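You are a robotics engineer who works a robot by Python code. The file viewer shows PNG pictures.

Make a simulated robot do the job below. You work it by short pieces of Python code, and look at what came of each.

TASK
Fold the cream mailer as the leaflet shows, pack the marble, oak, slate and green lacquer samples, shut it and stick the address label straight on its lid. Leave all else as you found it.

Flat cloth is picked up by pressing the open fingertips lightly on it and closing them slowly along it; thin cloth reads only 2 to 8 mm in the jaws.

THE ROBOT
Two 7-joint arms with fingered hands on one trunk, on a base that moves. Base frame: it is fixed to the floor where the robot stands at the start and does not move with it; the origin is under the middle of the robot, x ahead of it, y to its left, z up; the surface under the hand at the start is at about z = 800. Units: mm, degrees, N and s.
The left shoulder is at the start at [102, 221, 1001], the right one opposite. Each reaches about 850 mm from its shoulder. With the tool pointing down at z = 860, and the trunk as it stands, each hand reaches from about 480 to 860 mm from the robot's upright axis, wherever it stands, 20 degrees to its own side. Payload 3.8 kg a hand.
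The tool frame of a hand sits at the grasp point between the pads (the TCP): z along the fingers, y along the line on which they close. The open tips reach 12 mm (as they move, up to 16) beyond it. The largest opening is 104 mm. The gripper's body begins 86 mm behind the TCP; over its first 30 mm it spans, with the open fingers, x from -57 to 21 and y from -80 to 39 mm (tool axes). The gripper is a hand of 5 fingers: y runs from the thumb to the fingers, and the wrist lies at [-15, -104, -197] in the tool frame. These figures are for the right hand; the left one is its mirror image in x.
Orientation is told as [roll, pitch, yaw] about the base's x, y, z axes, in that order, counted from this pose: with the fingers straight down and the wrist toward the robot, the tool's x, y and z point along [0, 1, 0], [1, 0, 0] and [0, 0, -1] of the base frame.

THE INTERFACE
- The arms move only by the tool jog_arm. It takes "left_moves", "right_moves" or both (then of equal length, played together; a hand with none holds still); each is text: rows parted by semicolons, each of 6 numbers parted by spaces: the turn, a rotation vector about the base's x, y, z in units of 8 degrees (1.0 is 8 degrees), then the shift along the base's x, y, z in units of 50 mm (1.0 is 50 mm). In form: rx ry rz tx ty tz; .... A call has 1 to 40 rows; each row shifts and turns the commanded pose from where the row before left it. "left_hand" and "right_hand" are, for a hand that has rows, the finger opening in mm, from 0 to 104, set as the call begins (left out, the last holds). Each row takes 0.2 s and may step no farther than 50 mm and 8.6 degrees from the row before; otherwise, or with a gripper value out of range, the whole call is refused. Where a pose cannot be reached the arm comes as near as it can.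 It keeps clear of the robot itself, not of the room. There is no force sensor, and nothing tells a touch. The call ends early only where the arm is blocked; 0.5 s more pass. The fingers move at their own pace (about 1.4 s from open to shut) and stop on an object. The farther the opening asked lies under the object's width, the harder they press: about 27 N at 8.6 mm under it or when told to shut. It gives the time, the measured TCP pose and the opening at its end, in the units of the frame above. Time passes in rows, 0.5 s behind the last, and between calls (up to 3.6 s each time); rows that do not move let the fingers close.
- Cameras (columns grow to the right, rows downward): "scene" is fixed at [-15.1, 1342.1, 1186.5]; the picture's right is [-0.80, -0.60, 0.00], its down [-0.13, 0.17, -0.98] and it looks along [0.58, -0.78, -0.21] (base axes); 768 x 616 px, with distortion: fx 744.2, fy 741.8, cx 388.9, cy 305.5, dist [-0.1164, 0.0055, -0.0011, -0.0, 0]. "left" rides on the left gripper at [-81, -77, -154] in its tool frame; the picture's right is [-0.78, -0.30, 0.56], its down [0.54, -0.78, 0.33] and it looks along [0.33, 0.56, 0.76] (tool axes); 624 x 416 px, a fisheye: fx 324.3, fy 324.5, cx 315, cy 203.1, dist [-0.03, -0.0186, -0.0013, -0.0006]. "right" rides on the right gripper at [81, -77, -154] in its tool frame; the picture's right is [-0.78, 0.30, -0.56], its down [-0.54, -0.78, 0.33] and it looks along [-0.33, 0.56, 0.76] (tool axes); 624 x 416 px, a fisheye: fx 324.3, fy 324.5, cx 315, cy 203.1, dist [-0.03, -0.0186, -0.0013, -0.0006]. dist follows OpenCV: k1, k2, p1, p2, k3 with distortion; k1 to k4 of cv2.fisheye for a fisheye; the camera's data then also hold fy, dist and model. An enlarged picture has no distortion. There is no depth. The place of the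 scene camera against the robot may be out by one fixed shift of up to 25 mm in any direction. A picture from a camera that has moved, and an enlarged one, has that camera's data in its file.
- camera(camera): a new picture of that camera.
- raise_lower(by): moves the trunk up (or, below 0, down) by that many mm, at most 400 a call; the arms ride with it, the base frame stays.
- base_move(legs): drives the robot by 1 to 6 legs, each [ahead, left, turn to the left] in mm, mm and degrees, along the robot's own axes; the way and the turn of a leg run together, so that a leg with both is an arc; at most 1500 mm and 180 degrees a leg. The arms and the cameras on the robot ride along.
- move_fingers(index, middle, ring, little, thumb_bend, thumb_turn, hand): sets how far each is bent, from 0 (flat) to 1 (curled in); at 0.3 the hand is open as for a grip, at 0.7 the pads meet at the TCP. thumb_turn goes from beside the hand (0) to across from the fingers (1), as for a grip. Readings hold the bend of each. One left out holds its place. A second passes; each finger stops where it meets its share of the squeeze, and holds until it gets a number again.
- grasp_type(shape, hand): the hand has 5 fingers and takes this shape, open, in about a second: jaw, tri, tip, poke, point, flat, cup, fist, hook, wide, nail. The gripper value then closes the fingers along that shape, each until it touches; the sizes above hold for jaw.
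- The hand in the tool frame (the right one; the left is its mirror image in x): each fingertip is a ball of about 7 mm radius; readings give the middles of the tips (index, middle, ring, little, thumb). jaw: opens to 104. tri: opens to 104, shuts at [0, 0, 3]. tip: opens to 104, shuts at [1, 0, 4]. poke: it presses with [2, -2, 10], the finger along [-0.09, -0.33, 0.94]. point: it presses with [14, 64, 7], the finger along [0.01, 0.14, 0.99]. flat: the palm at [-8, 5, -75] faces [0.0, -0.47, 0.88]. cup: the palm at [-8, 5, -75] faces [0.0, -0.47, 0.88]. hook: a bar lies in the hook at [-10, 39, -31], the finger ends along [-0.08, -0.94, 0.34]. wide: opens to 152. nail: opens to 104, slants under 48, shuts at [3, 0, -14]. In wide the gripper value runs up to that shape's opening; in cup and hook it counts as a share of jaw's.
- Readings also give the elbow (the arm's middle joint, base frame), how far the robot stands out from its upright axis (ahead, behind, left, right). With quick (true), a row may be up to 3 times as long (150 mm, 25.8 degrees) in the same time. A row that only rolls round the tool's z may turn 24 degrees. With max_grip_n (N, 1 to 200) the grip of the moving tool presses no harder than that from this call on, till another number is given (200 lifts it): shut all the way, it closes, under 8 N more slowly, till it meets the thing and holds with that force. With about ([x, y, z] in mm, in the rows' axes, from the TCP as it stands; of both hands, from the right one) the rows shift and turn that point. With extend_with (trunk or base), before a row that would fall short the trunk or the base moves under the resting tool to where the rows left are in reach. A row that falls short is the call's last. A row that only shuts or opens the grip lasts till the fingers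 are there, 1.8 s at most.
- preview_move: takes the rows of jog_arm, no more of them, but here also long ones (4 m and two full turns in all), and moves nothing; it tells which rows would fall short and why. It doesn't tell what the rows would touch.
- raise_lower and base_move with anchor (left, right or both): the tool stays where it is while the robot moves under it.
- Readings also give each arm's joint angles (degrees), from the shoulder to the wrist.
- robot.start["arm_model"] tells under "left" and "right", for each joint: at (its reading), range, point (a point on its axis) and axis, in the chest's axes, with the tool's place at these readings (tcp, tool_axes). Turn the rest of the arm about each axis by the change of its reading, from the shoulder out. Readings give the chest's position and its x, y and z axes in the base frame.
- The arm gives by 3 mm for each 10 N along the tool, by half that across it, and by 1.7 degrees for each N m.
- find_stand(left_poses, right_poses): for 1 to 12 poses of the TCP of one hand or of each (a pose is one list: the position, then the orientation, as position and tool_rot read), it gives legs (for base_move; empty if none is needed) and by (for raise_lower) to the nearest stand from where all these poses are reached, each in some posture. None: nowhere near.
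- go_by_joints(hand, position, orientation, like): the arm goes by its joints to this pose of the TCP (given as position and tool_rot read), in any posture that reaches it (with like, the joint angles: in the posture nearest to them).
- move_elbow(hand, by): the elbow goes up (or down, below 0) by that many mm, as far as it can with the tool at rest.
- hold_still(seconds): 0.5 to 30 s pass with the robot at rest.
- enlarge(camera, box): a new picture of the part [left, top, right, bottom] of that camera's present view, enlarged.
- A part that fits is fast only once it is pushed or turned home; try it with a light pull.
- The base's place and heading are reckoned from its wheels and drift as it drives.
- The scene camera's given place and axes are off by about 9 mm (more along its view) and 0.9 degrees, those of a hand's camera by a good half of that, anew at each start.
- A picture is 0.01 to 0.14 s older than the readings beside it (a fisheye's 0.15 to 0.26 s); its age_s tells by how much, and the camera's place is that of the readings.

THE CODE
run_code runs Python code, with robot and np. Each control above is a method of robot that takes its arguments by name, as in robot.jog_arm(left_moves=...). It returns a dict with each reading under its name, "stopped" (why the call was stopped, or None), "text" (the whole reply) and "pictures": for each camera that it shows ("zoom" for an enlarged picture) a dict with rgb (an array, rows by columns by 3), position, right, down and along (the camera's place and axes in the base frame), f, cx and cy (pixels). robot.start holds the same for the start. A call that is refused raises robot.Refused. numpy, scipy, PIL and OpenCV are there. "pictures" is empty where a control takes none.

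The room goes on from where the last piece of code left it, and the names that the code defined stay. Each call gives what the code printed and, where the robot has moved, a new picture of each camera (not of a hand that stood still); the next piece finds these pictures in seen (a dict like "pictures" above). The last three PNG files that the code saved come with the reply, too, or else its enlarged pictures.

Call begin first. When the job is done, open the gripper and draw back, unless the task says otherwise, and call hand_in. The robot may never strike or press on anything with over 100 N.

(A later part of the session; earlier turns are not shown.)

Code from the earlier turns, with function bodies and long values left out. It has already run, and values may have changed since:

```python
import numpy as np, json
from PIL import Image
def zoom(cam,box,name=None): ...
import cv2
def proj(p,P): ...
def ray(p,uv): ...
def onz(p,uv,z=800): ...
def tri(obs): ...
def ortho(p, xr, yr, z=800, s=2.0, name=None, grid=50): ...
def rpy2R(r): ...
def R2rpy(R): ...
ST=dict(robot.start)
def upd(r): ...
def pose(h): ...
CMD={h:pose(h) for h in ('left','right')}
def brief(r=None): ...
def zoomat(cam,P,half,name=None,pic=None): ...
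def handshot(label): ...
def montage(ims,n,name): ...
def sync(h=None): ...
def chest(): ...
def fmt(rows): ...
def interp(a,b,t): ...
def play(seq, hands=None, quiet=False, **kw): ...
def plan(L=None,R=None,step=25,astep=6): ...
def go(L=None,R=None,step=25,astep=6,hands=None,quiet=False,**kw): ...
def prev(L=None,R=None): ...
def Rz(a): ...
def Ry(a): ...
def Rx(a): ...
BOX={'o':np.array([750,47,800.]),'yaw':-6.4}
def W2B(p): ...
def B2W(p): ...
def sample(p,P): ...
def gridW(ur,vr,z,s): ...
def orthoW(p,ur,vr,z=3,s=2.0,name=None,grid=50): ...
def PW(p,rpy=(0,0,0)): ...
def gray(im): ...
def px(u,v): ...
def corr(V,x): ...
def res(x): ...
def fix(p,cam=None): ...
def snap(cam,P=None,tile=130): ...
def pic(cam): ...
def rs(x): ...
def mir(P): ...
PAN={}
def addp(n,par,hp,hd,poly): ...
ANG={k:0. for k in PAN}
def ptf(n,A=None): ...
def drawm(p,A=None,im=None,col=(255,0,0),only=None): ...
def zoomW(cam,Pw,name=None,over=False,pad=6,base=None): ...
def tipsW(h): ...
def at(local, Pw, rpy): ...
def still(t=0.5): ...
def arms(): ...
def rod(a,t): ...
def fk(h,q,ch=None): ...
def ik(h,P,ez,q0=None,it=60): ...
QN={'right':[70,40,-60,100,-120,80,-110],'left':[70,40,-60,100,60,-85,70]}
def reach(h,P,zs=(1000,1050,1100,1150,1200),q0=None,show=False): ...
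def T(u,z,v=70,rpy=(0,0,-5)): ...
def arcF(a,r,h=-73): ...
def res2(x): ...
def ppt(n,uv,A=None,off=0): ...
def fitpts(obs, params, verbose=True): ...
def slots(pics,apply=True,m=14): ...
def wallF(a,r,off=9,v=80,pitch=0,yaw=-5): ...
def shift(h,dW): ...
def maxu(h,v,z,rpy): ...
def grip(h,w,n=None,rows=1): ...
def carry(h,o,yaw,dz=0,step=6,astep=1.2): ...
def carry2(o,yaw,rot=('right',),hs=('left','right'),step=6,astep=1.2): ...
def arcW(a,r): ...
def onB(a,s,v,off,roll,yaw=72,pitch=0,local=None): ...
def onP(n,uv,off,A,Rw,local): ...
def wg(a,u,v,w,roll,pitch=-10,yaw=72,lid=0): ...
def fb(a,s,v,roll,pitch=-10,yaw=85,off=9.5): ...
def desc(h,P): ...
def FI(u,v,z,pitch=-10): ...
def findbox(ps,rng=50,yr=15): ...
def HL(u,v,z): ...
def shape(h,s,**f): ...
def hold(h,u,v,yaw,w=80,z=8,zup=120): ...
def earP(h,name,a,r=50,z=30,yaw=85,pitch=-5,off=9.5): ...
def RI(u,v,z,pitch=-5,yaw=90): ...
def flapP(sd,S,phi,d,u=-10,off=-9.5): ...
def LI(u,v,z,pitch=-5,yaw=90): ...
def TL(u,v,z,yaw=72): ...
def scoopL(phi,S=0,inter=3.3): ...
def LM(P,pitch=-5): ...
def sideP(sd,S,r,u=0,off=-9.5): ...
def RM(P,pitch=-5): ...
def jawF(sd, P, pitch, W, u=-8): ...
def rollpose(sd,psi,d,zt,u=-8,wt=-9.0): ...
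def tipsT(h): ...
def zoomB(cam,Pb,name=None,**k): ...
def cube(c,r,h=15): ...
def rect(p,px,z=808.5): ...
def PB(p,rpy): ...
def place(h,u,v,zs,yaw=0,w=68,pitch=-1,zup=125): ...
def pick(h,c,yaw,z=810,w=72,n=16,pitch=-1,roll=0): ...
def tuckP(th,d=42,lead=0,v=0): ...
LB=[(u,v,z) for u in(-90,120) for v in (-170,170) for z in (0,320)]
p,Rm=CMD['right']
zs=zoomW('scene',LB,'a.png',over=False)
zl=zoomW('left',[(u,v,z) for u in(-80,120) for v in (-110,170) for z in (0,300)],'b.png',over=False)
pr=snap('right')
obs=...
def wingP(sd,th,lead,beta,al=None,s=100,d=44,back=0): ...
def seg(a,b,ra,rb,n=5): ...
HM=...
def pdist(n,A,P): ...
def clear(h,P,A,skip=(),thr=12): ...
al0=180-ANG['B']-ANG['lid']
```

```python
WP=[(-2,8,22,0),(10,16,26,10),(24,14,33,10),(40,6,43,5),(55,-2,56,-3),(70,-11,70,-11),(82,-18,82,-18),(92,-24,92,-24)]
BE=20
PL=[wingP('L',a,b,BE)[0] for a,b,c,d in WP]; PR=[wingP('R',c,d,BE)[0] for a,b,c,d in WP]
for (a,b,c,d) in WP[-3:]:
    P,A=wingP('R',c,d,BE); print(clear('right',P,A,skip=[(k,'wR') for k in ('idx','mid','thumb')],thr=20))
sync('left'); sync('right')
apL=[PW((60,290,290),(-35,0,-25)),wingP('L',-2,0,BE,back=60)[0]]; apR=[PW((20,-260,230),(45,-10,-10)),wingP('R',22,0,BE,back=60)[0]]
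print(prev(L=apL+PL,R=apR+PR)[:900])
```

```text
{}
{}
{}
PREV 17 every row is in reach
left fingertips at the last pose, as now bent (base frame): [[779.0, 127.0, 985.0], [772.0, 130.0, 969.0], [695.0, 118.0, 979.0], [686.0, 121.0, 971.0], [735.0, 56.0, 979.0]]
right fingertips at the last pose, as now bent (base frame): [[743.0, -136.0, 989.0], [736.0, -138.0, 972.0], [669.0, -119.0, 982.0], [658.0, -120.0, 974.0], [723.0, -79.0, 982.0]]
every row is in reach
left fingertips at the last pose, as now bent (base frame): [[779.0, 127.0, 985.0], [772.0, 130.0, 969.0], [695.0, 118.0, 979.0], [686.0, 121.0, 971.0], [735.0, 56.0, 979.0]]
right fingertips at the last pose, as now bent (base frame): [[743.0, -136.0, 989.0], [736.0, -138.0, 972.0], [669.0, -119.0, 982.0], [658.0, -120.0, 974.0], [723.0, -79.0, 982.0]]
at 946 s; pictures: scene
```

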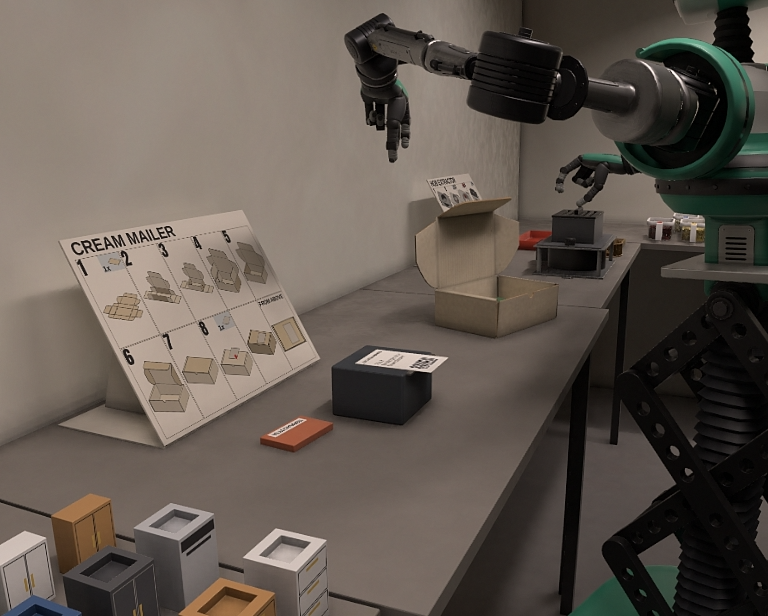

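```python
go(L=apL,R=apR,step=20,astep=5,hands={'left':45,'right':45},quiet=True); still(); sync('left'); sync('right')
go(L=wingP('L',-2,0,BE)[0],R=wingP('R',22,0,BE)[0],step=8); still(); arms()
for h,n in (('left','wL'),('right','wR')):
    Rm,t=ptf(n); print(h,[np.round(Rm.T@(p-t),1).tolist() for p in tipsW(h)[[0,1,4]]])
zs=zoomW('scene',LB,'a.png',over=True)
```

```text
t=952.4 stop=None
 l p=[807.0, 137.0, 978.4] rot=[-70.2, 3.5, -8.6] w=45.2 err=[1.3 1.1 1.2] aerr=[-0.1 -0.2  0.2]
 r p=[752.0, -155.8, 980.3] rot=[68.6, 3.4, -28.5] w=45.3 err=[0.1 0.2 1.8] aerr=[-0.  -0.   0.3]
left elbow [458.7, 505.8, 1109.3] q [55.4, 52.0, -67.2, 83.9, 139.0, -25.2, 3.6]
right elbow [309.9, -406.8, 1191.3] q [81.0, 70.5, -105.9, 105.7, 130.8, 10.4, 29.4]
left [[261.2, 143.9, -29.7], [245.4, 149.7, -28.8], [252.5, 149.0, 31.0]]
right [[262.0, -142.7, -27.7], [244.6, -149.2, -28.7], [254.5, -146.2, 32.1]]
at 953 s; pictures: scene, right, left, a.png
```

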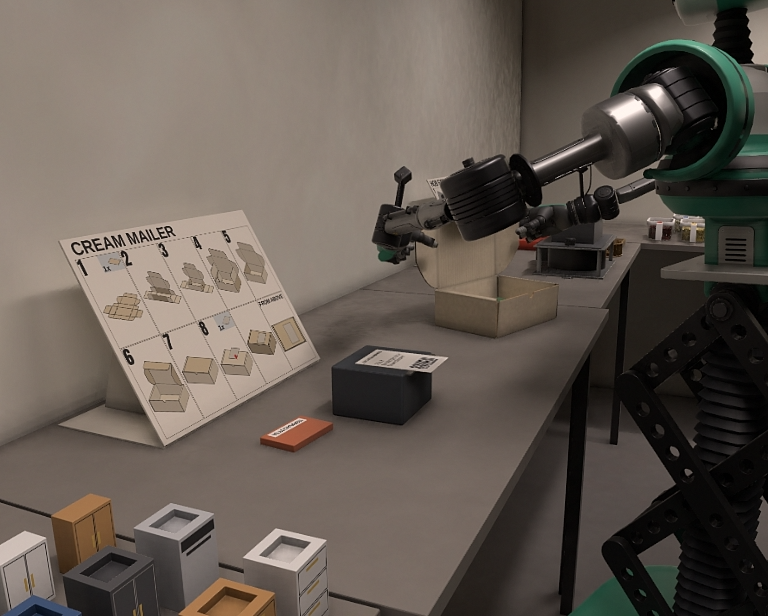

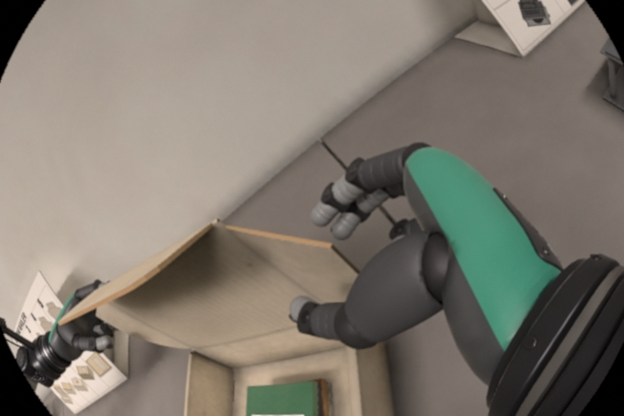

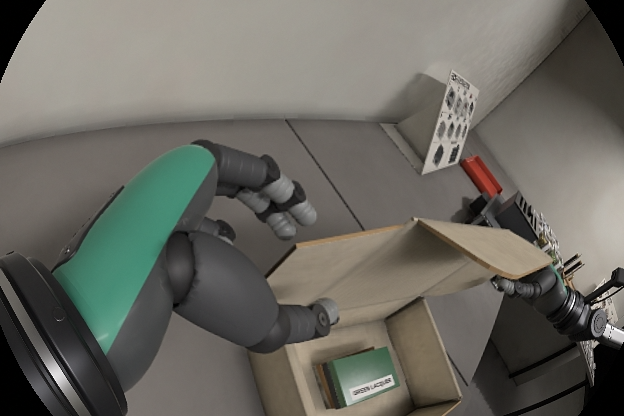

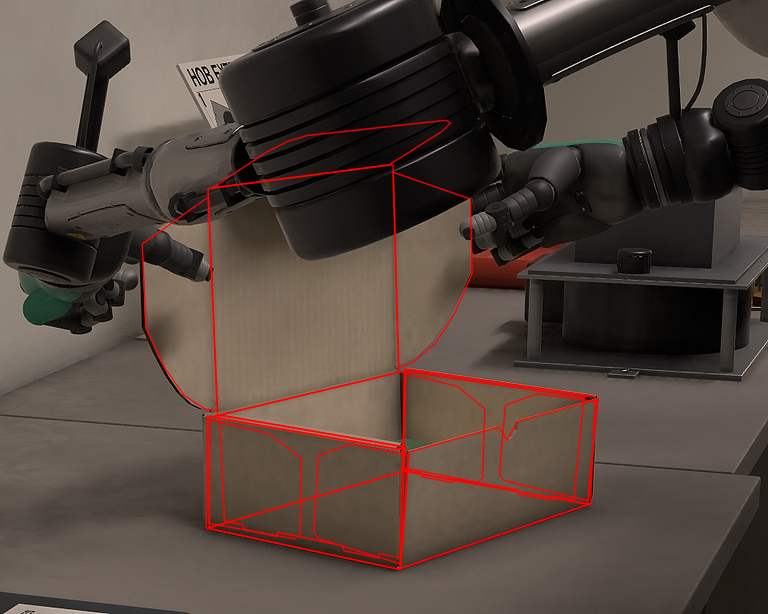

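```python
print(prev(L=PL,R=PR)[:200])
r=upd(robot.jog_arm(left_moves='0 0 0 0 0 0;0 0 0 0 0 0;0 0 0 0 0 0',right_moves='0 0 0 0 0 0;0 0 0 0 0 0;0 0 0 0 0 0',left_hand=0,right_hand=0,max_grip_n=200)); still(); brief()
for i in range(5):
    go(L=PL[i],R=PR[i],step=4,astep=3,quiet=True); print(i,np.round(pose('left')[0]-CMD['left'][0],1),np.round(pose('right')[0]-CMD['right'][0],1))
still(); arms(); ANG.update(wL=55,wR=56)
Image.fromarray(drawm(snap('left'))).save('a.png'); Image.fromarray(drawm(snap('right'))).save('b.png')
zs=zoomW('scene',LB,'c.png',over=True)
```

```text
PREV 9 right hand would fall short: row 5, 6, 7, 8, 9 (row 5: joint 5 at its end (1 is at the shoulder); short by 3.0 mm and 2.0 degrees; another posture of the arm reaches the last pose; with extend_with the robot looks for a place from which the rows are in reach)
left fingertips at the last pose, as now bent (base frame): [[773.0, 118.0, 988.0], [767.0, 120.0, 972.0], [695.0, 119.0, 981.0], [686.0, 122.0, 972.0], [740.0, 67.0, 981.0]]
right fingertips at the last pose, as now bent (base frame): [[743.0, -135.0, 987.0], [736.0, -137.0, 971.0], [668.0, -118.0, 981.0], [657.0, -119.0, 973.0], [723.0, -79.0, 981.0]]
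right hand would fall short: row 5, 6, 7, 8, 9 (row 5: joint 5 at its end (1 is at the shoulder); short by 3.0 mm and 2.0 degrees; another posture of the arm reaches the last pose; with extend_with th
t=956.8 stop=None
 l p=[807.2, 137.0, 978.5] rot=[-70.3, 3.4, -8.6] w=0.0 err=[1.5 1.1 1.3] aerr=[-0.2 -0.3  0.2]
 r p=[751.7, -156.2, 980.4] rot=[68.6, 3.4, -28.5] w=0.0 err=[-0.2 -0.2  1.9] aerr=[-0.  -0.   0.3]
0 [0.5 0.7 0.6] [-0.2 -0.1  2.1]
1 [-1.2  1.5  1.8] [-0.5  0.3  1.1]
2 [-1.3  2.1  0.1] [-0.7 -0.3  0.9]
3 [10.2  7.3 -0.3] [ 4.3 -4.7 -0.1]
4 [18.6 14.5 -0.2] [  7.6 -11.5   0.9]
left elbow [512.8, 476.9, 1260.5] q [109.5, 44.4, -141.2, 116.3, 164.3, 52.4, 26.3]
right elbow [369.2, -378.4, 1255.0] q [112.3, 56.1, -144.5, 120.9, 164.2, 53.8, 22.3]
at 963 s; pictures: scene, right, left, a.png, b.png, c.png
```

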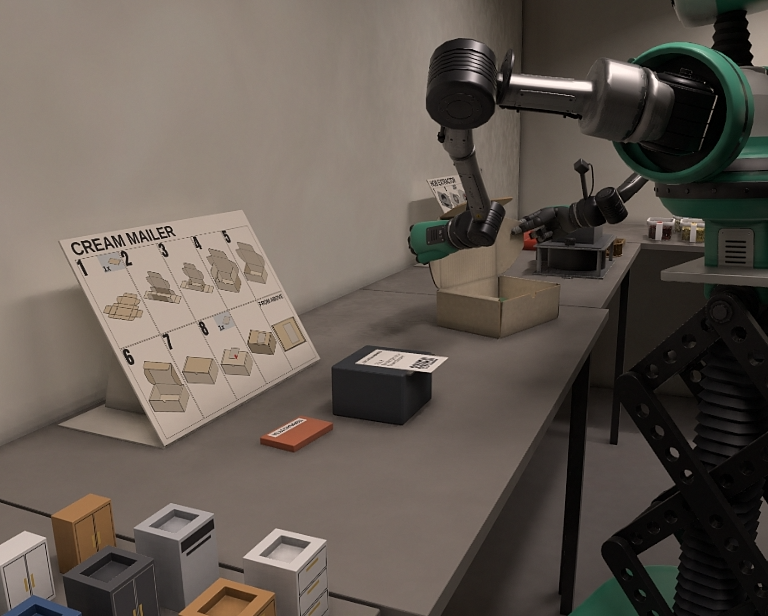

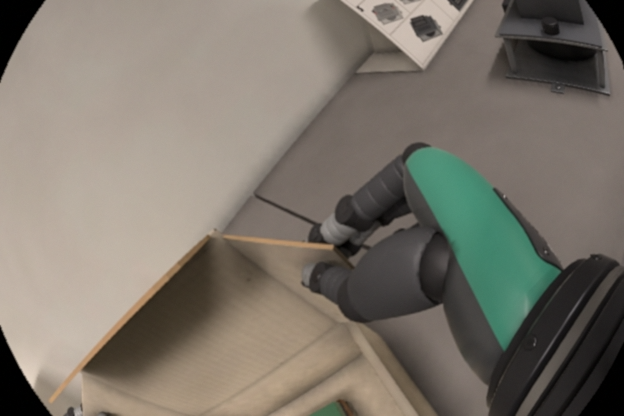

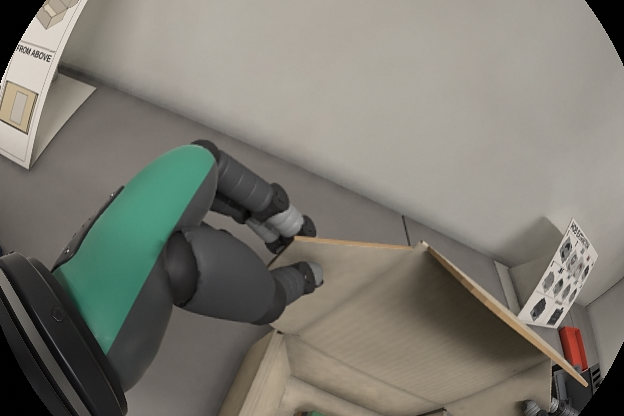

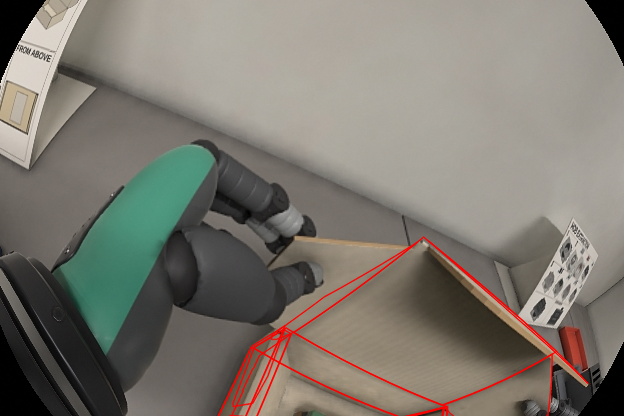

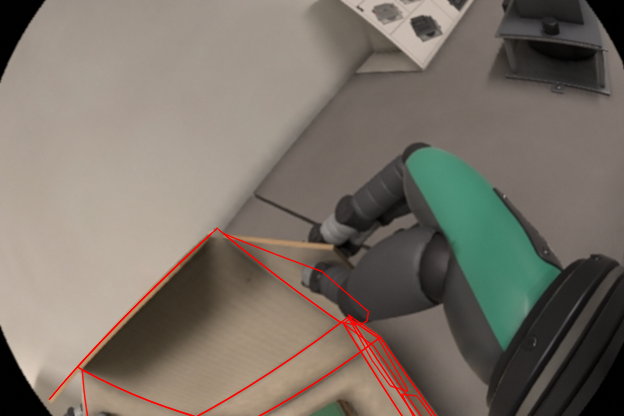

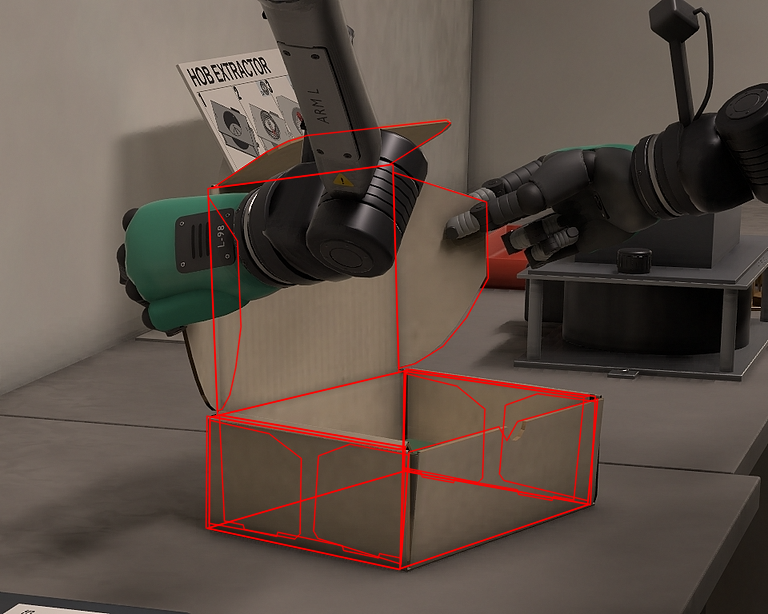

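```python
sync('left'); sync('right'); brief()
for h,sd in (('right','R'),('left','L')):
  for be in (20,40,55):
    for nm,q0 in (('cur',ST[h+'_joint angles']),('neg',[70,30,-60,110,20,-70,130])):
        s=''
        for th,l in ((40,0),(70,-11),(92,-24)):
            P,A=wingP(sd,th,l,be)
            for ez in (1060,1180):
                q,e,mm,pts_=ik(h,P,ez,q0); s+=' | %d j5 %d j6 %d j7 %d m%d'%(e,q[4],q[5],q[6],mm.min())
        print(h[0],be,nm,s)
for be in (40,55):
    P,A=wingP('R',92,-24,be); print(be,np.round(B2W(P[0]+P[1]@np.array([-15,-104,-197]))),np.round(B2W(P[0]+P[1]@np.array([81,-77,-154]))),clear('right',P,A,skip=[(k,'wR') for k in ('idx','mid','thumb')],thr=25))
```

```text
t=963.4 stop=None
 l p=[782.1, 135.5, 979.8] rot=[-68.5, 2.6, 31.4] w=0.0 err=[0. 0. 0.] aerr=[0. 0. 0.]
 r p=[740.1, -147.8, 980.6] rot=[67.5, 2.5, -52.4] w=0.0 err=[0. 0. 0.] aerr=[0. 0. 0.]
r 20 cur  | 0 j5 179 j6 35 j7 -42 m-15 | 0 j5 163 j6 39 j7 0 m0 | 0 j5 163 j6 69 j7 -21 m0 | 0 j5 172 j6 75 j7 5 m-8 | 0 j5 162 j6 86 j7 -15 m1 | 0 j5 179 j6 90 j7 10 m-15
r 20 neg  | 0 j5 0 j6 -35 j7 137 m25 | 0 j5 -16 j6 -39 j7 180 m-8 | 0 j5 -16 j6 -69 j7 158 m13 | 0 j5 -7 j6 -75 j7 185 m-13 | 0 j5 -17 j6 -86 j7 164 m7 | 0 j5 0 j6 -90 j7 190 m-18
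r 40 cur  | 0 j5 200 j6 58 j7 -69 m-36 | 0 j5 201 j6 49 j7 -41 m-37 | 0 j5 184 j6 83 j7 -45 m-20 | 0 j5 197 j6 79 j7 -21 m-33 | 0 j5 181 j6 96 j7 -37 m-17 | 0 j5 200 j6 91 j7 -13 m-36
r 40 neg  | 0 j5 20 j6 -58 j7 110 m23 | 0 j5 21 j6 -49 j7 138 m23 | 0 j5 4 j6 -83 j7 134 m20 | 0 j5 17 j6 -79 j7 158 m13 | 0 j5 1 j6 -96 j7 142 m18 | 0 j5 20 j6 -91 j7 166 m5
r 55 cur  | 0 j5 205 j6 77 j7 -81 m-41 | 0 j5 216 j6 64 j7 -59 m-52 | 0 j5 194 j6 97 j7 -60 m-30 | 0 j5 213 j6 87 j7 -38 m-49 | 0 j5 191 j6 106 j7 -51 m-27 | 0 j5 215 j6 97 j7 -28 m-51
r 55 neg  | 0 j5 25 j6 -77 j7 98 m27 | 0 j5 36 j6 -64 j7 120 m27 | 0 j5 14 j6 -97 j7 119 m17 | 0 j5 33 j6 -87 j7 141 m26 | 0 j5 11 j6 -106 j7 128 m8 | 0 j5 35 j6 -97 j7 151 m17
l 20 cur  | 0 j5 170 j6 47 j7 -31 m-6 | 0 j5 168 j6 52 j7 2 m-4 | 0 j5 163 j6 81 j7 -16 m0 | 0 j5 179 j6 85 j7 8 m-15 | 0 j5 164 j6 95 j7 -12 m0 | 0 j5 187 j6 97 j7 13 m-23
l 20 neg  | 0 j5 -9 j6 -47 j7 148 m23 | 0 j5 -11 j6 -52 j7 182 m-10 | 0 j5 -16 j6 -81 j7 163 m8 | 0 j5 0 j6 -85 j7 188 m-16 | 0 j5 -15 j6 -95 j7 167 m4 | 0 j5 7 j6 -97 j7 193 m-21
l 40 cur  | 0 j5 193 j6 66 j7 -59 m-29 | 0 j5 199 j6 59 j7 -33 m-35 | 0 j5 182 j6 92 j7 -39 m-18 | 0 j5 200 j6 87 j7 -16 m-36 | 0 j5 180 j6 103 j7 -33 m-16 | 0 j5 205 j6 97 j7 -8 m-41
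l 40 neg  | 0 j5 13 j6 -66 j7 120 m25 | 0 j5 19 j6 -59 j7 146 m25 | 0 j5 2 j6 -92 j7 140 m22 | 0 j5 20 j6 -87 j7 163 m8 | 0 j5 0 j6 -103 j7 146 m11 | 0 j5 25 j6 -97 j7 171 m0
l 55 cur  | 0 j5 200 j6 83 j7 -73 m-36 | 0 j5 214 j6 71 j7 -51 m-50 | 0 j5 191 j6 102 j7 -54 m-27 | 0 j5 214 j6 93 j7 -32 m-50 | 0 j5 188 j6 111 j7 -47 m-24 | 0 j5 217 j6 101 j7 -24 m-53
l 55 neg  | 0 j5 20 j6 -83 j7 106 m30 | 0 j5 34 j6 -71 j7 128 m30 | 0 j5 11 j6 -102 j7 125 m12 | 0 j5 34 j6 -93 j7 147 m21 | 0 j5 8 j6 -111 j7 132 m3 | 0 j5 37 j6 -101 j7 155 m13
40 [-142.  -66.  308.] [-42. -56. 348.] {'curl-wR': 23}
55 [-107.  -53.  344.] [  0. -39. 357.] {'thumb-tuck': 22, 'curl-wR': 19}
at 963 s; pictures: none, as the robot has not moved
```

```python
r=upd(robot.jog_arm(left_moves='0 0 0 0 0 0;0 0 0 0 0 0',right_moves='0 0 0 0 0 0;0 0 0 0 0 0',left_hand=55,right_hand=55)); still(); sync('left'); sync('right')
go(L=wingP('L',25,5,20,back=65)[0],R=wingP('R',35,-2,20,back=65)[0],step=10,astep=4,quiet=True); arms()
go(L=[PW((20,260,230),(-40,0,-15)),PW((0,270,250),(0,0,-25))],R=[PW((20,-260,230),(40,0,15)),PW((0,-270,250),(0,0,25))],step=20,astep=5,quiet=True); still(); arms()
zs=zoomW('scene',LB,'a.png',over=False); pl=snap('left'); pr=snap('right')
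```

```text
left elbow [433.7, 555.7, 1237.0] q [109.6, 67.0, -136.1, 121.1, 155.5, 31.8, 15.4]
right elbow [249.0, -418.0, 1221.5] q [112.9, 82.4, -138.0, 121.9, 153.9, 22.9, 9.8]
left elbow [415.2, 560.8, 1281.1] q [129.6, 68.4, -125.4, 114.7, 87.7, -47.9, 21.8]
right elbow [261.7, -417.9, 1251.4] q [129.5, 79.6, -123.9, 110.9, 92.4, -51.7, 6.0]
at 975 s; pictures: scene, right, left, a.png
```

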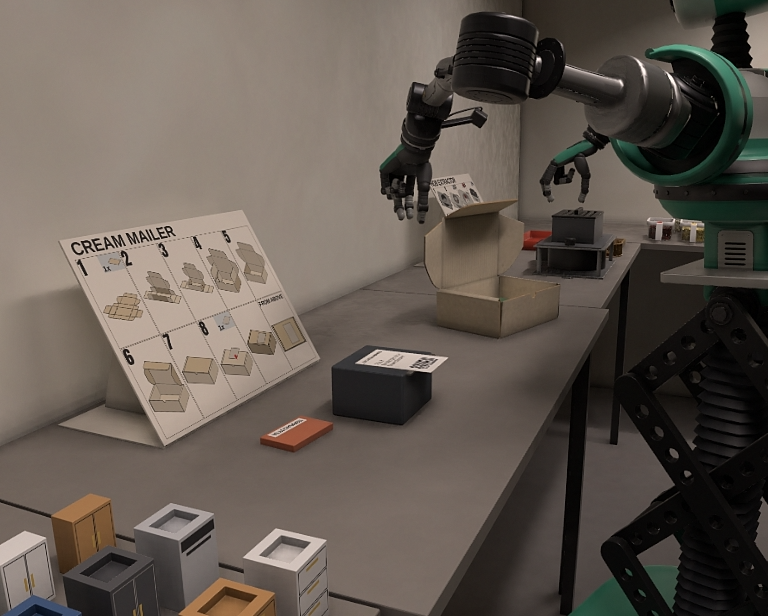

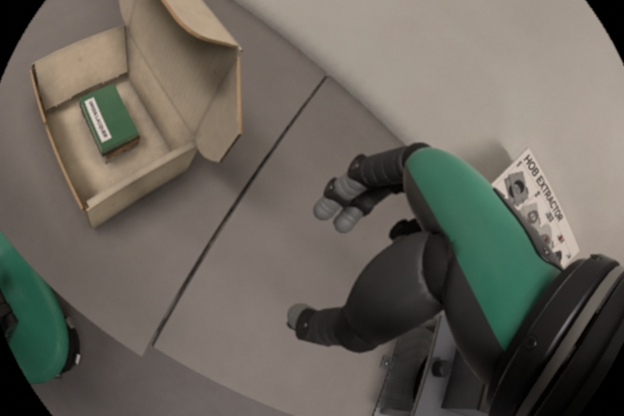

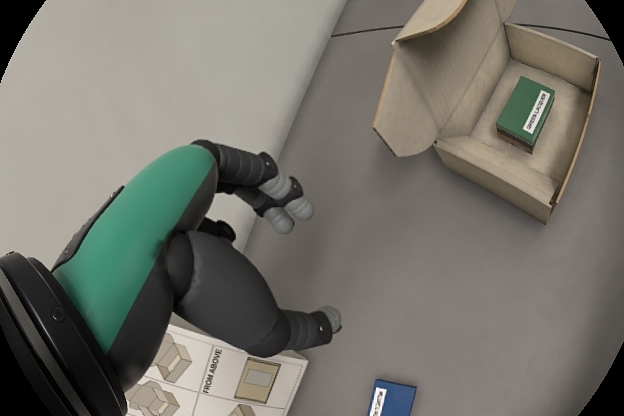

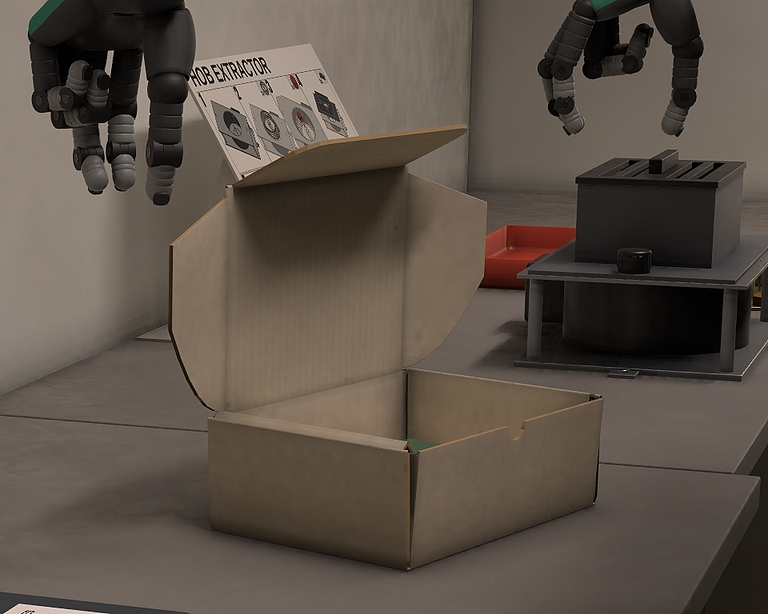

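```python
ANG.update(wL=15,wR=25)
obs=[(zs,(409,570),'floor',(-78,113.5),-1.5),(zs,(595,505),'floor',(-78,-113.5),-1.5),(zs,(211,529),'floor',(78,114),-1.5),
     (zs,(417,453),'F',(-152,111)),(zs,(603,399),'F',(-152,-111)),
     (zs,(227,187),'lid',(301.5,103)),(zs,(406,166),'lid',(301.5,-103)),(zs,(170,244),'wL',(272,168)),(zs,(486,201),'wR',(272,-168)),(zs,(467,127),'tuck',(369,-85)),
     (pl,(394,41),'lid',(301.5,103)),(pl,(374,126),'wL',(272,168)),(pl,(397,157),'wL',(218,168)),(pl,(545,223),'floor',(-78,113.5),-1.5),(pl,(436,144),'B',(152,111)),
     (pr,(241,134),'wR',(272,-168)),(pr,(240,48),'lid',(301.5,-103)),(pr,(220,162),'wR',(218,-168)),(pr,(93,226),'floor',(-78,-113.5),-1.5)]
fitpts(obs,['F','B','lid','tuck','wL','wR','pose']); print(BOX)
upd(robot.move_elbow(hand='left',by=-150)); upd(robot.move_elbow(hand='right',by=-130)); still(); arms(); sync('left'); sync('right')
BE=42; a0,c0=ANG['wL'],ANG['wR']
WP=[(a0,6,c0,6),(28,12,32,10),(40,6,43,5),(55,-2,56,-3),(70,-11,70,-11),(82,-18,82,-18),(92,-24,92,-24)]
PL=[wingP('L',a,b,BE)[0] for a,b,c,d in WP]; PR=[wingP('R',c,d,BE)[0] for a,b,c,d in WP]
apL=[wingP('L',a0,0,70,back=90)[0],wingP('L',a0,0,BE,back=60)[0],wingP('L',a0,0,BE)[0]]; apR=[wingP('R',c0,0,70,back=90)[0],wingP('R',c0,0,BE,back=60)[0],wingP('R',c0,0,BE)[0]]
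for P in apR: print(np.round(B2W(P[0])),clear('right',P,ANG,thr=30))
for P in apL: print(np.round(B2W(P[0])),clear('left',P,ANG,thr=30))
print(prev(L=apL+PL,R=apR+PR)[:300])
```

```text
{'F': 85.7, 'B': 92.1, 'lid': -2.3, 'tuck': 63.0, 'wL': 6.2, 'wR': 25.5} pose [-2.1 -1.5  1. ] res [1.7 1.6 1.6 1.2 0.9 1.5 1.3 1.5 1.  0.2 5.  1.4 0.6 1.4 4.  0.8 2.9 0.3
 4. ]
{'o': array([701.02833393,  -4.07590073, 800.        ]), 'yaw': np.float64(-5.770722331834026)}
left elbow [428.6, 545.2, 1137.6] q [51.8, 62.2, -36.4, 114.6, 69.0, -74.8, 15.5]
right elbow [281.6, -393.3, 1112.9] q [32.9, 63.5, -12.5, 110.9, 72.2, -77.6, 2.0]
[  42. -171.  264.] {}
[  36. -185.  219.] {'idx-wR': 23, 'mid-wR': 23, 'thumb-wR': 23}
[  55. -145.  179.] {'idx-lid': 29, 'idx-wR': -2, 'mid-wR': -2, 'thumb-wR': -1, 'curl-wR': 19}
[ 67. 178. 264.] {}
[ 65. 193. 219.] {'idx-wL': 23, 'mid-wL': 23, 'thumb-wL': 23}
[ 70. 149. 178.] {'idx-lid': 29, 'idx-wL': -2, 'mid-wL': -2, 'thumb-wL': -1, 'curl-wL': 19}
PREV 15 every row is in reach
left fingertips at the last pose, as now bent (base frame): [[763.0, 121.0, 983.0], [753.0, 127.0, 969.0], [685.0, 116.0, 998.0], [673.0, 120.0, 994.0], [725.0, 63.0, 977.0]]
right fingertips at the last pose, as now bent (base frame): [[736.0, -138.0, 983.0], [725.0, -142.0, 970.0], [661.0, -117.0, 998.0], [649.0, -120.0, 994.0], [711.0, -74.0, 977.0]]
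every row is in reach
left fingertips at the last pose, as now bent (base frame): [[763.0, 121.0, 983.0], [753.0, 127.0, 969.0], [685.0, 116.0, 998.0], [673.0, 120.0, 994.0], [725.0, 63.0, 977.0]]
right fingertips at the last pose, as now bent (base frame): [[736.0, -138.0, 983.0], [725.0, -142.0, 9
at 980 s; pictures: scene
```

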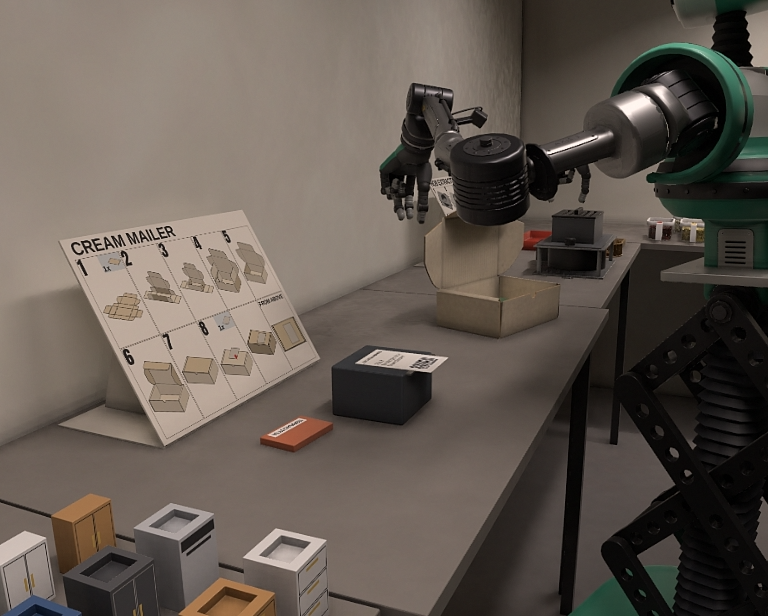

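```python
go(L=apL[:2],R=apR[:2],step=20,astep=5,hands={'left':50,'right':50},quiet=True); still(); sync('left'); sync('right')
go(L=apL[2],R=apR[2],step=8); still(); arms()
print(prev(L=PL,R=PR)[:200])
Image.fromarray(drawm(snap('left'))).save('a.png'); Image.fromarray(drawm(snap('right'))).save('b.png')
```

```text
t=986.8 stop=None
 l p=[784.4, 137.7, 980.3] rot=[-48.3, 0.2, 0.1] w=49.2 err=[-0.8  0.6  1.8] aerr=[-0.3  0.  -0.3]
 r p=[739.9, -155.0, 979.5] rot=[47.8, 0.2, -31.5] w=49.5 err=[-0.9 -1.4  1. ] aerr=[-0.1  0.1 -0.2]
left elbow [418.9, 484.2, 1035.4] q [32.0, 43.1, -31.2, 104.4, 56.8, -46.7, 55.8]
right elbow [265.4, -314.9, 1001.0] q [13.2, 39.4, -10.5, 115.4, 37.9, -54.3, 68.3]
PREV 8 every row is in reach
left fingertips at the last pose, as now bent (base frame): [[763.0, 119.0, 982.0], [752.0, 124.0, 969.0], [686.0, 116.0, 996.0], [675.0, 120.0, 992.0], [726.0, 64.0, 976.0]]
right fingertips at the last pose, as now bent (base frame): [[735.0, -138.0, 983.0], [724.0, -142.0, 970.0], [661.0, -119.0, 998.0], [648.0, -122.0, 994.0], [710.0, -78.0, 977.0]]
every row is in reach
left fingertips at the last pose, as now bent (base frame): [[763.0, 119.0, 982.0], [752.0, 124.0, 969.0], [686.0, 116.0, 996.0], [675.0, 120.0, 992.0], [726.0, 64.0, 976.0]]
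rig
at 987 s; pictures: scene, right, left, a.png, b.png
```

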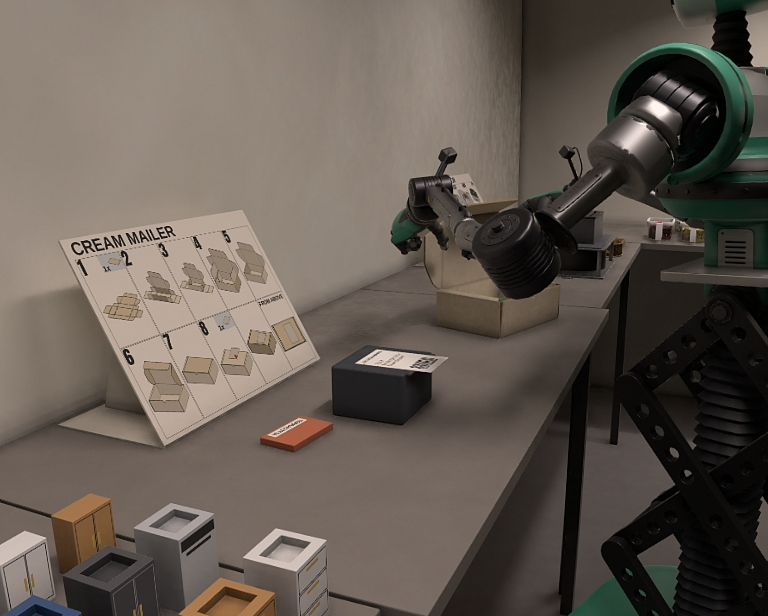

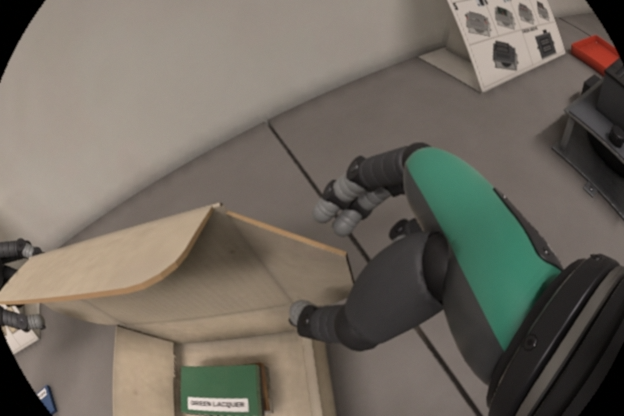

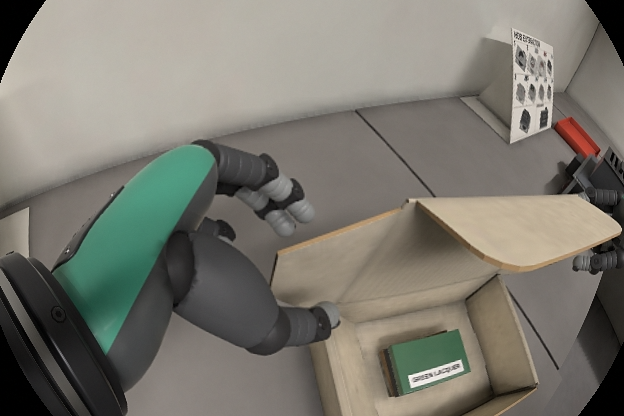

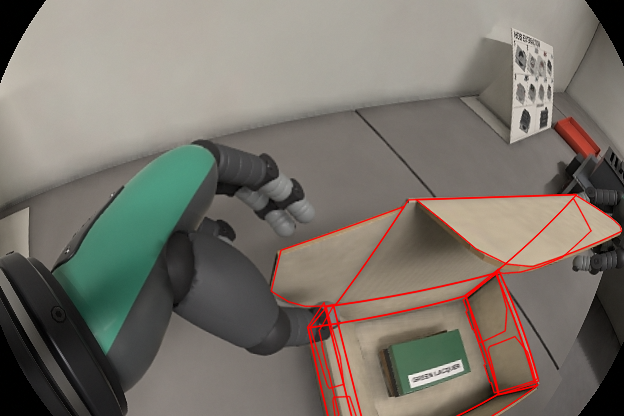

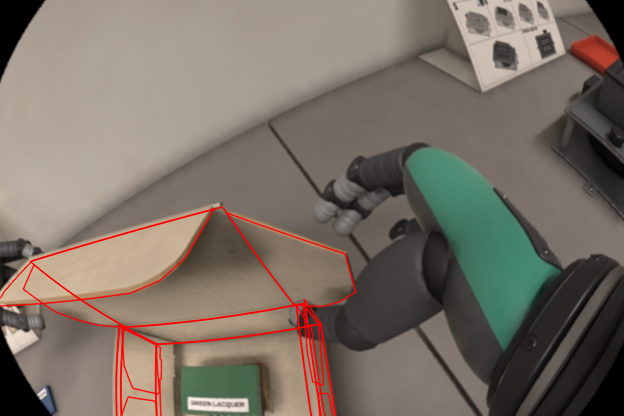

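```python
r=upd(robot.jog_arm(left_moves='0 0 0 0 0 0;0 0 0 0 0 0;0 0 0 0 0 0',right_moves='0 0 0 0 0 0;0 0 0 0 0 0;0 0 0 0 0 0',left_hand=0,right_hand=0,max_grip_n=200)); still()
for i in range(5):
    r=go(L=PL[i],R=PR[i],step=4,astep=3,quiet=True); print(i,ST['stopped'],np.round(pose('left')[0]-CMD['left'][0],1),np.round(pose('right')[0]-CMD['right'][0],1))
    if ST['stopped']: break
still(); arms(); ANG.update(wL=70,wR=70)
Image.fromarray(drawm(snap('left'))).save('a.png'); Image.fromarray(drawm(snap('right'))).save('b.png')
```

```text
0 None [ 0.2 -1.9 -0.9] [-1.6 -0.4  1.8]
1 None [-0.4 -0.9 -1.4] [-1.2 -1.3  1.8]
2 None [ 0.6 -0.2  0.4] [ 0.7 -4.8  0.6]
3 None [ 0.2  1.8 -0.3] [-0.7 -4.   0.2]
4 None [ 0.   0.3 -0.5] [ 0.  -4.1  1.3]
left elbow [383.1, 365.0, 955.3] q [20.8, 16.3, -39.1, 119.9, -23.3, -88.0, 113.4]
right elbow [269.3, -218.7, 947.6] q [10.1, 18.8, -20.5, 125.9, -15.7, -79.3, 100.7]
at 999 s; pictures: scene, right, left, a.png, b.png
```

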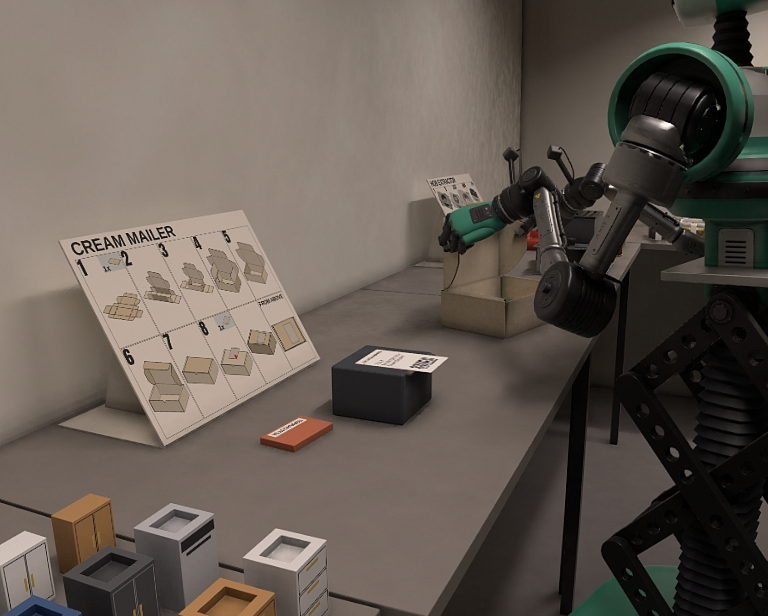

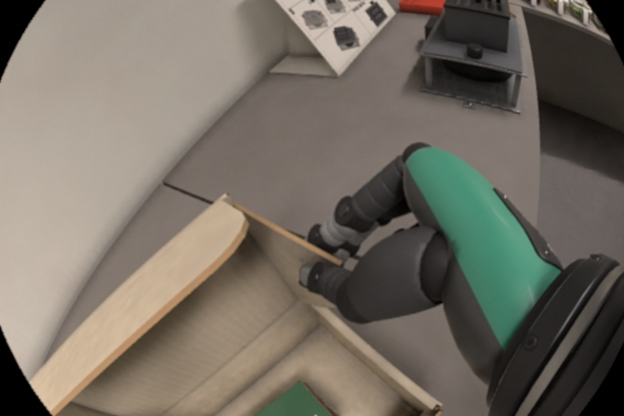

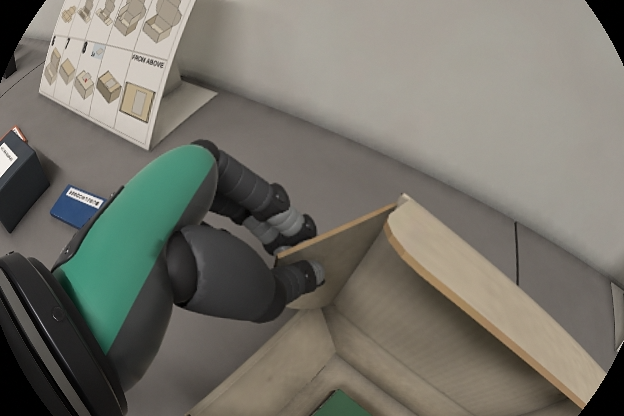

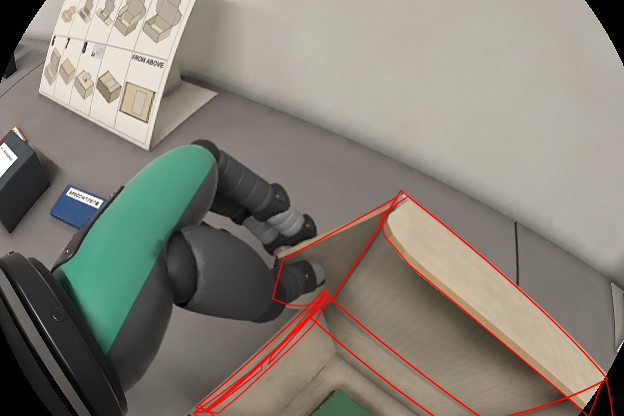

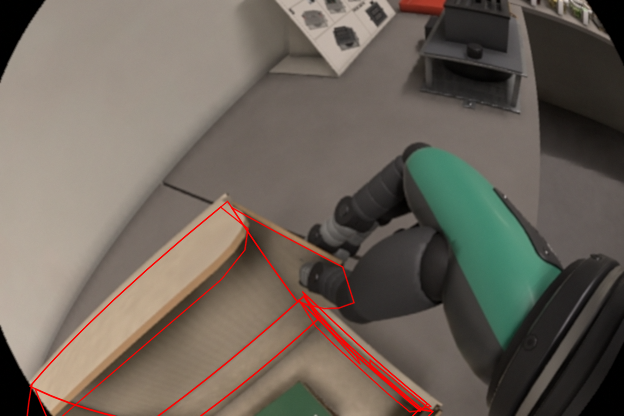

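```python
upd(robot.move_elbow(hand='left',by=70)); upd(robot.move_elbow(hand='right',by=70)); arms(); sync('left'); sync('right')
print(prev(L=PL[5:],R=PR[5:])[:100])
for i in (5,6):
    r=go(L=PL[i],R=PR[i],step=4,astep=3,quiet=True); print(i,ST['stopped'],np.round(pose('left')[0]-CMD['left'][0],1),np.round(pose('right')[0]-CMD['right'][0],1))
    if ST['stopped']: break
still(); arms(); ANG.update(wL=90,wR=90)
Image.fromarray(drawm(snap('left'))).save('a.png'); Image.fromarray(drawm(snap('right'))).save('b.png')
zs=zoomW('scene',LB,'c.png',over=True)
```

```text
left elbow [452.1, 426.7, 1023.5] q [40.4, 32.2, -58.6, 119.9, -7.7, -93.9, 134.2]
right elbow [302.2, -314.5, 1008.1] q [23.7, 40.5, -37.5, 125.8, -4.8, -83.2, 123.2]
PREV 2 every row is in reach
left fingertips at the last pose, as now bent (base frame): [[751.0, 95.0, 982.0], [740.0, 99.0, 970.0], [681.0, 121.0, 1005.0], [670.0, 125.0, 999.0], [739.0, 86.0, 978.0]]
right fingertips at the last pose, as now bent (base frame): [[730.0, -107.0, 982.0], [715.0, -109.0, 969.0], [654.0, -121.0, 1004.0], [643.0, -124.0, 998.0], [719.0, -96.0, 978.0]]
every row is in reach
left fingertips at the last pose, as now bent (base frame): [[751.0, 95.0, 982
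5 None [-0.5  0.6  0.2] [-1.  -3.4  2.2]
6 None [1.5 1.9 0.5] [-0.6 -4.2  1.4]
left elbow [465.4, 379.8, 1009.5] q [42.1, 22.5, -60.6, 113.9, -13.7, -105.1, 137.2]
right elbow [327.7, -279.1, 991.2] q [27.1, 32.3, -42.9, 123.1, -14.0, -94.5, 127.1]
at 1004 s; pictures: scene, right, left, a.png, b.png, c.png
```

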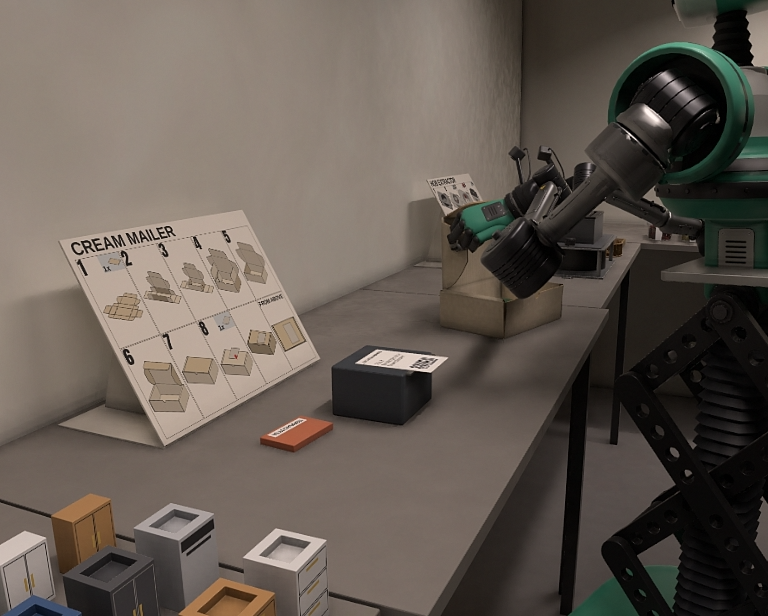

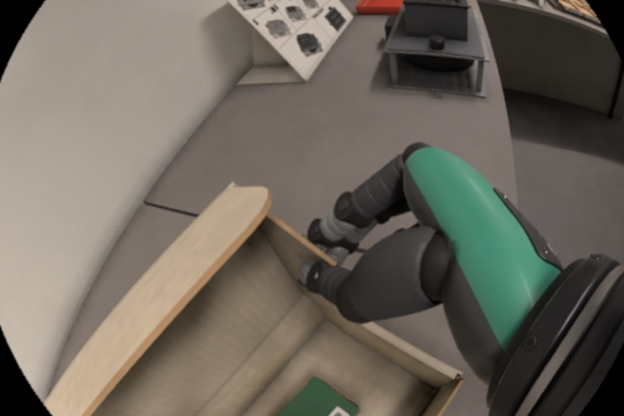

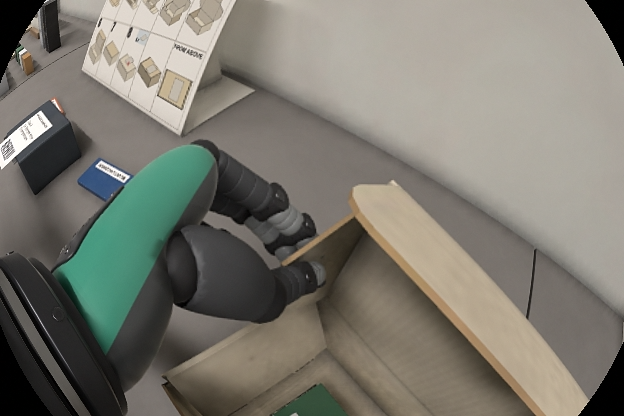

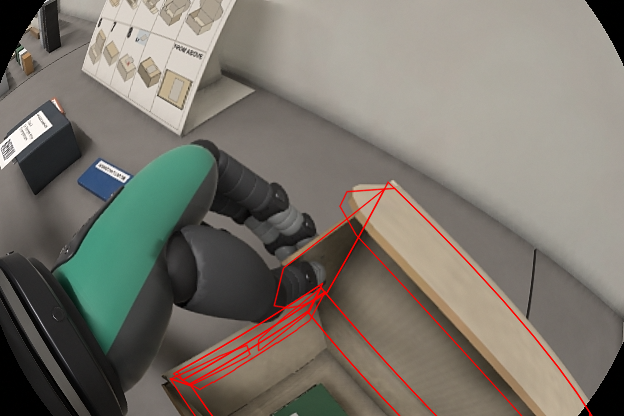

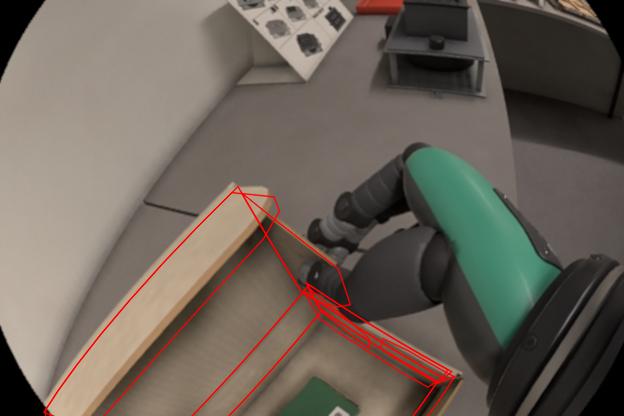

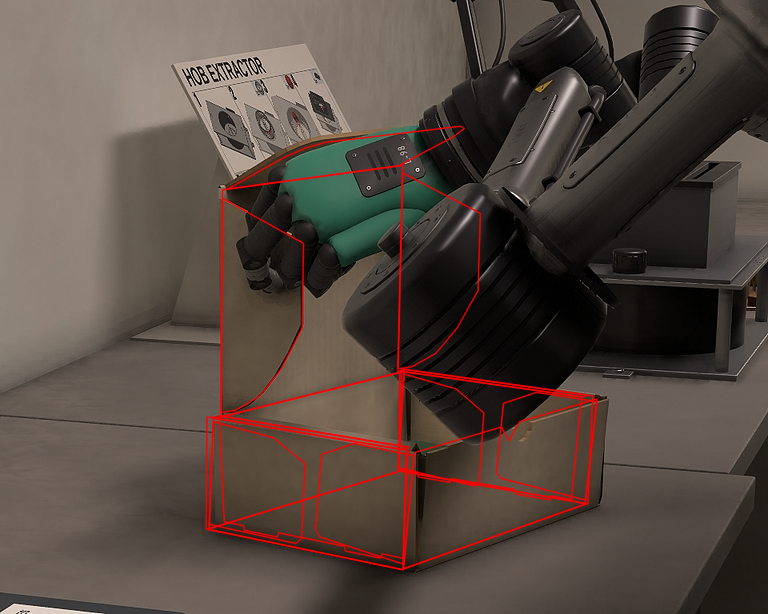

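```python
ANG['lid']=-4
for th,l in ((80,-17),(68,-10),(58,-4)):
    go(L=wingP('L',th,l,BE)[0],R=wingP('R',th,l,BE)[0],step=5,astep=3.5,quiet=True)
still(); brief()
r=upd(robot.jog_arm(left_moves='0 0 0 0 0 0;0 0 0 0 0 0',right_moves='0 0 0 0 0 0;0 0 0 0 0 0',left_hand=50,right_hand=50)); still(); sync('left'); sync('right')
go(L=wingP('L',58,-4,BE,back=65)[0],R=wingP('R',58,-4,BE,back=65)[0],step=10,astep=4,quiet=True)
go(L=[PW((-10,220,230),(-40,0,10)),PW((0,260,240),(-10,0,-30))],R=[PW((-10,-220,230),(40,0,-10)),PW((0,-260,240),(10,0,30))],step=20,astep=5,quiet=True); still(1.5); arms()
ANG.update(wL=55,wR=55)
zs=zoomW('scene',LB,'a.png',over=False); pl=snap('left'); pr=snap('right')
```

```text
t=1007.6 stop=None
 l p=[752.6, 118.3, 979.5] rot=[-45.9, 1.3, 48.0] w=0.0 err=[ 0.4 -0.7 -0.2] aerr=[ 0.2  0.5 -0.3]
 r p=[726.6, -133.7, 980.0] rot=[46.6, 1.0, -59.6] w=0.0 err=[0.  1.2 0.3] aerr=[-0.  -0.2  0.2]
left elbow [418.8, 556.2, 1147.9] q [55.4, 66.1, -43.5, 110.9, 83.2, -66.7, 11.3]
right elbow [291.7, -400.0, 1132.0] q [40.6, 65.7, -22.8, 100.9, 88.0, -73.8, -6.2]
at 1018 s; pictures: scene, right, left, a.png
```

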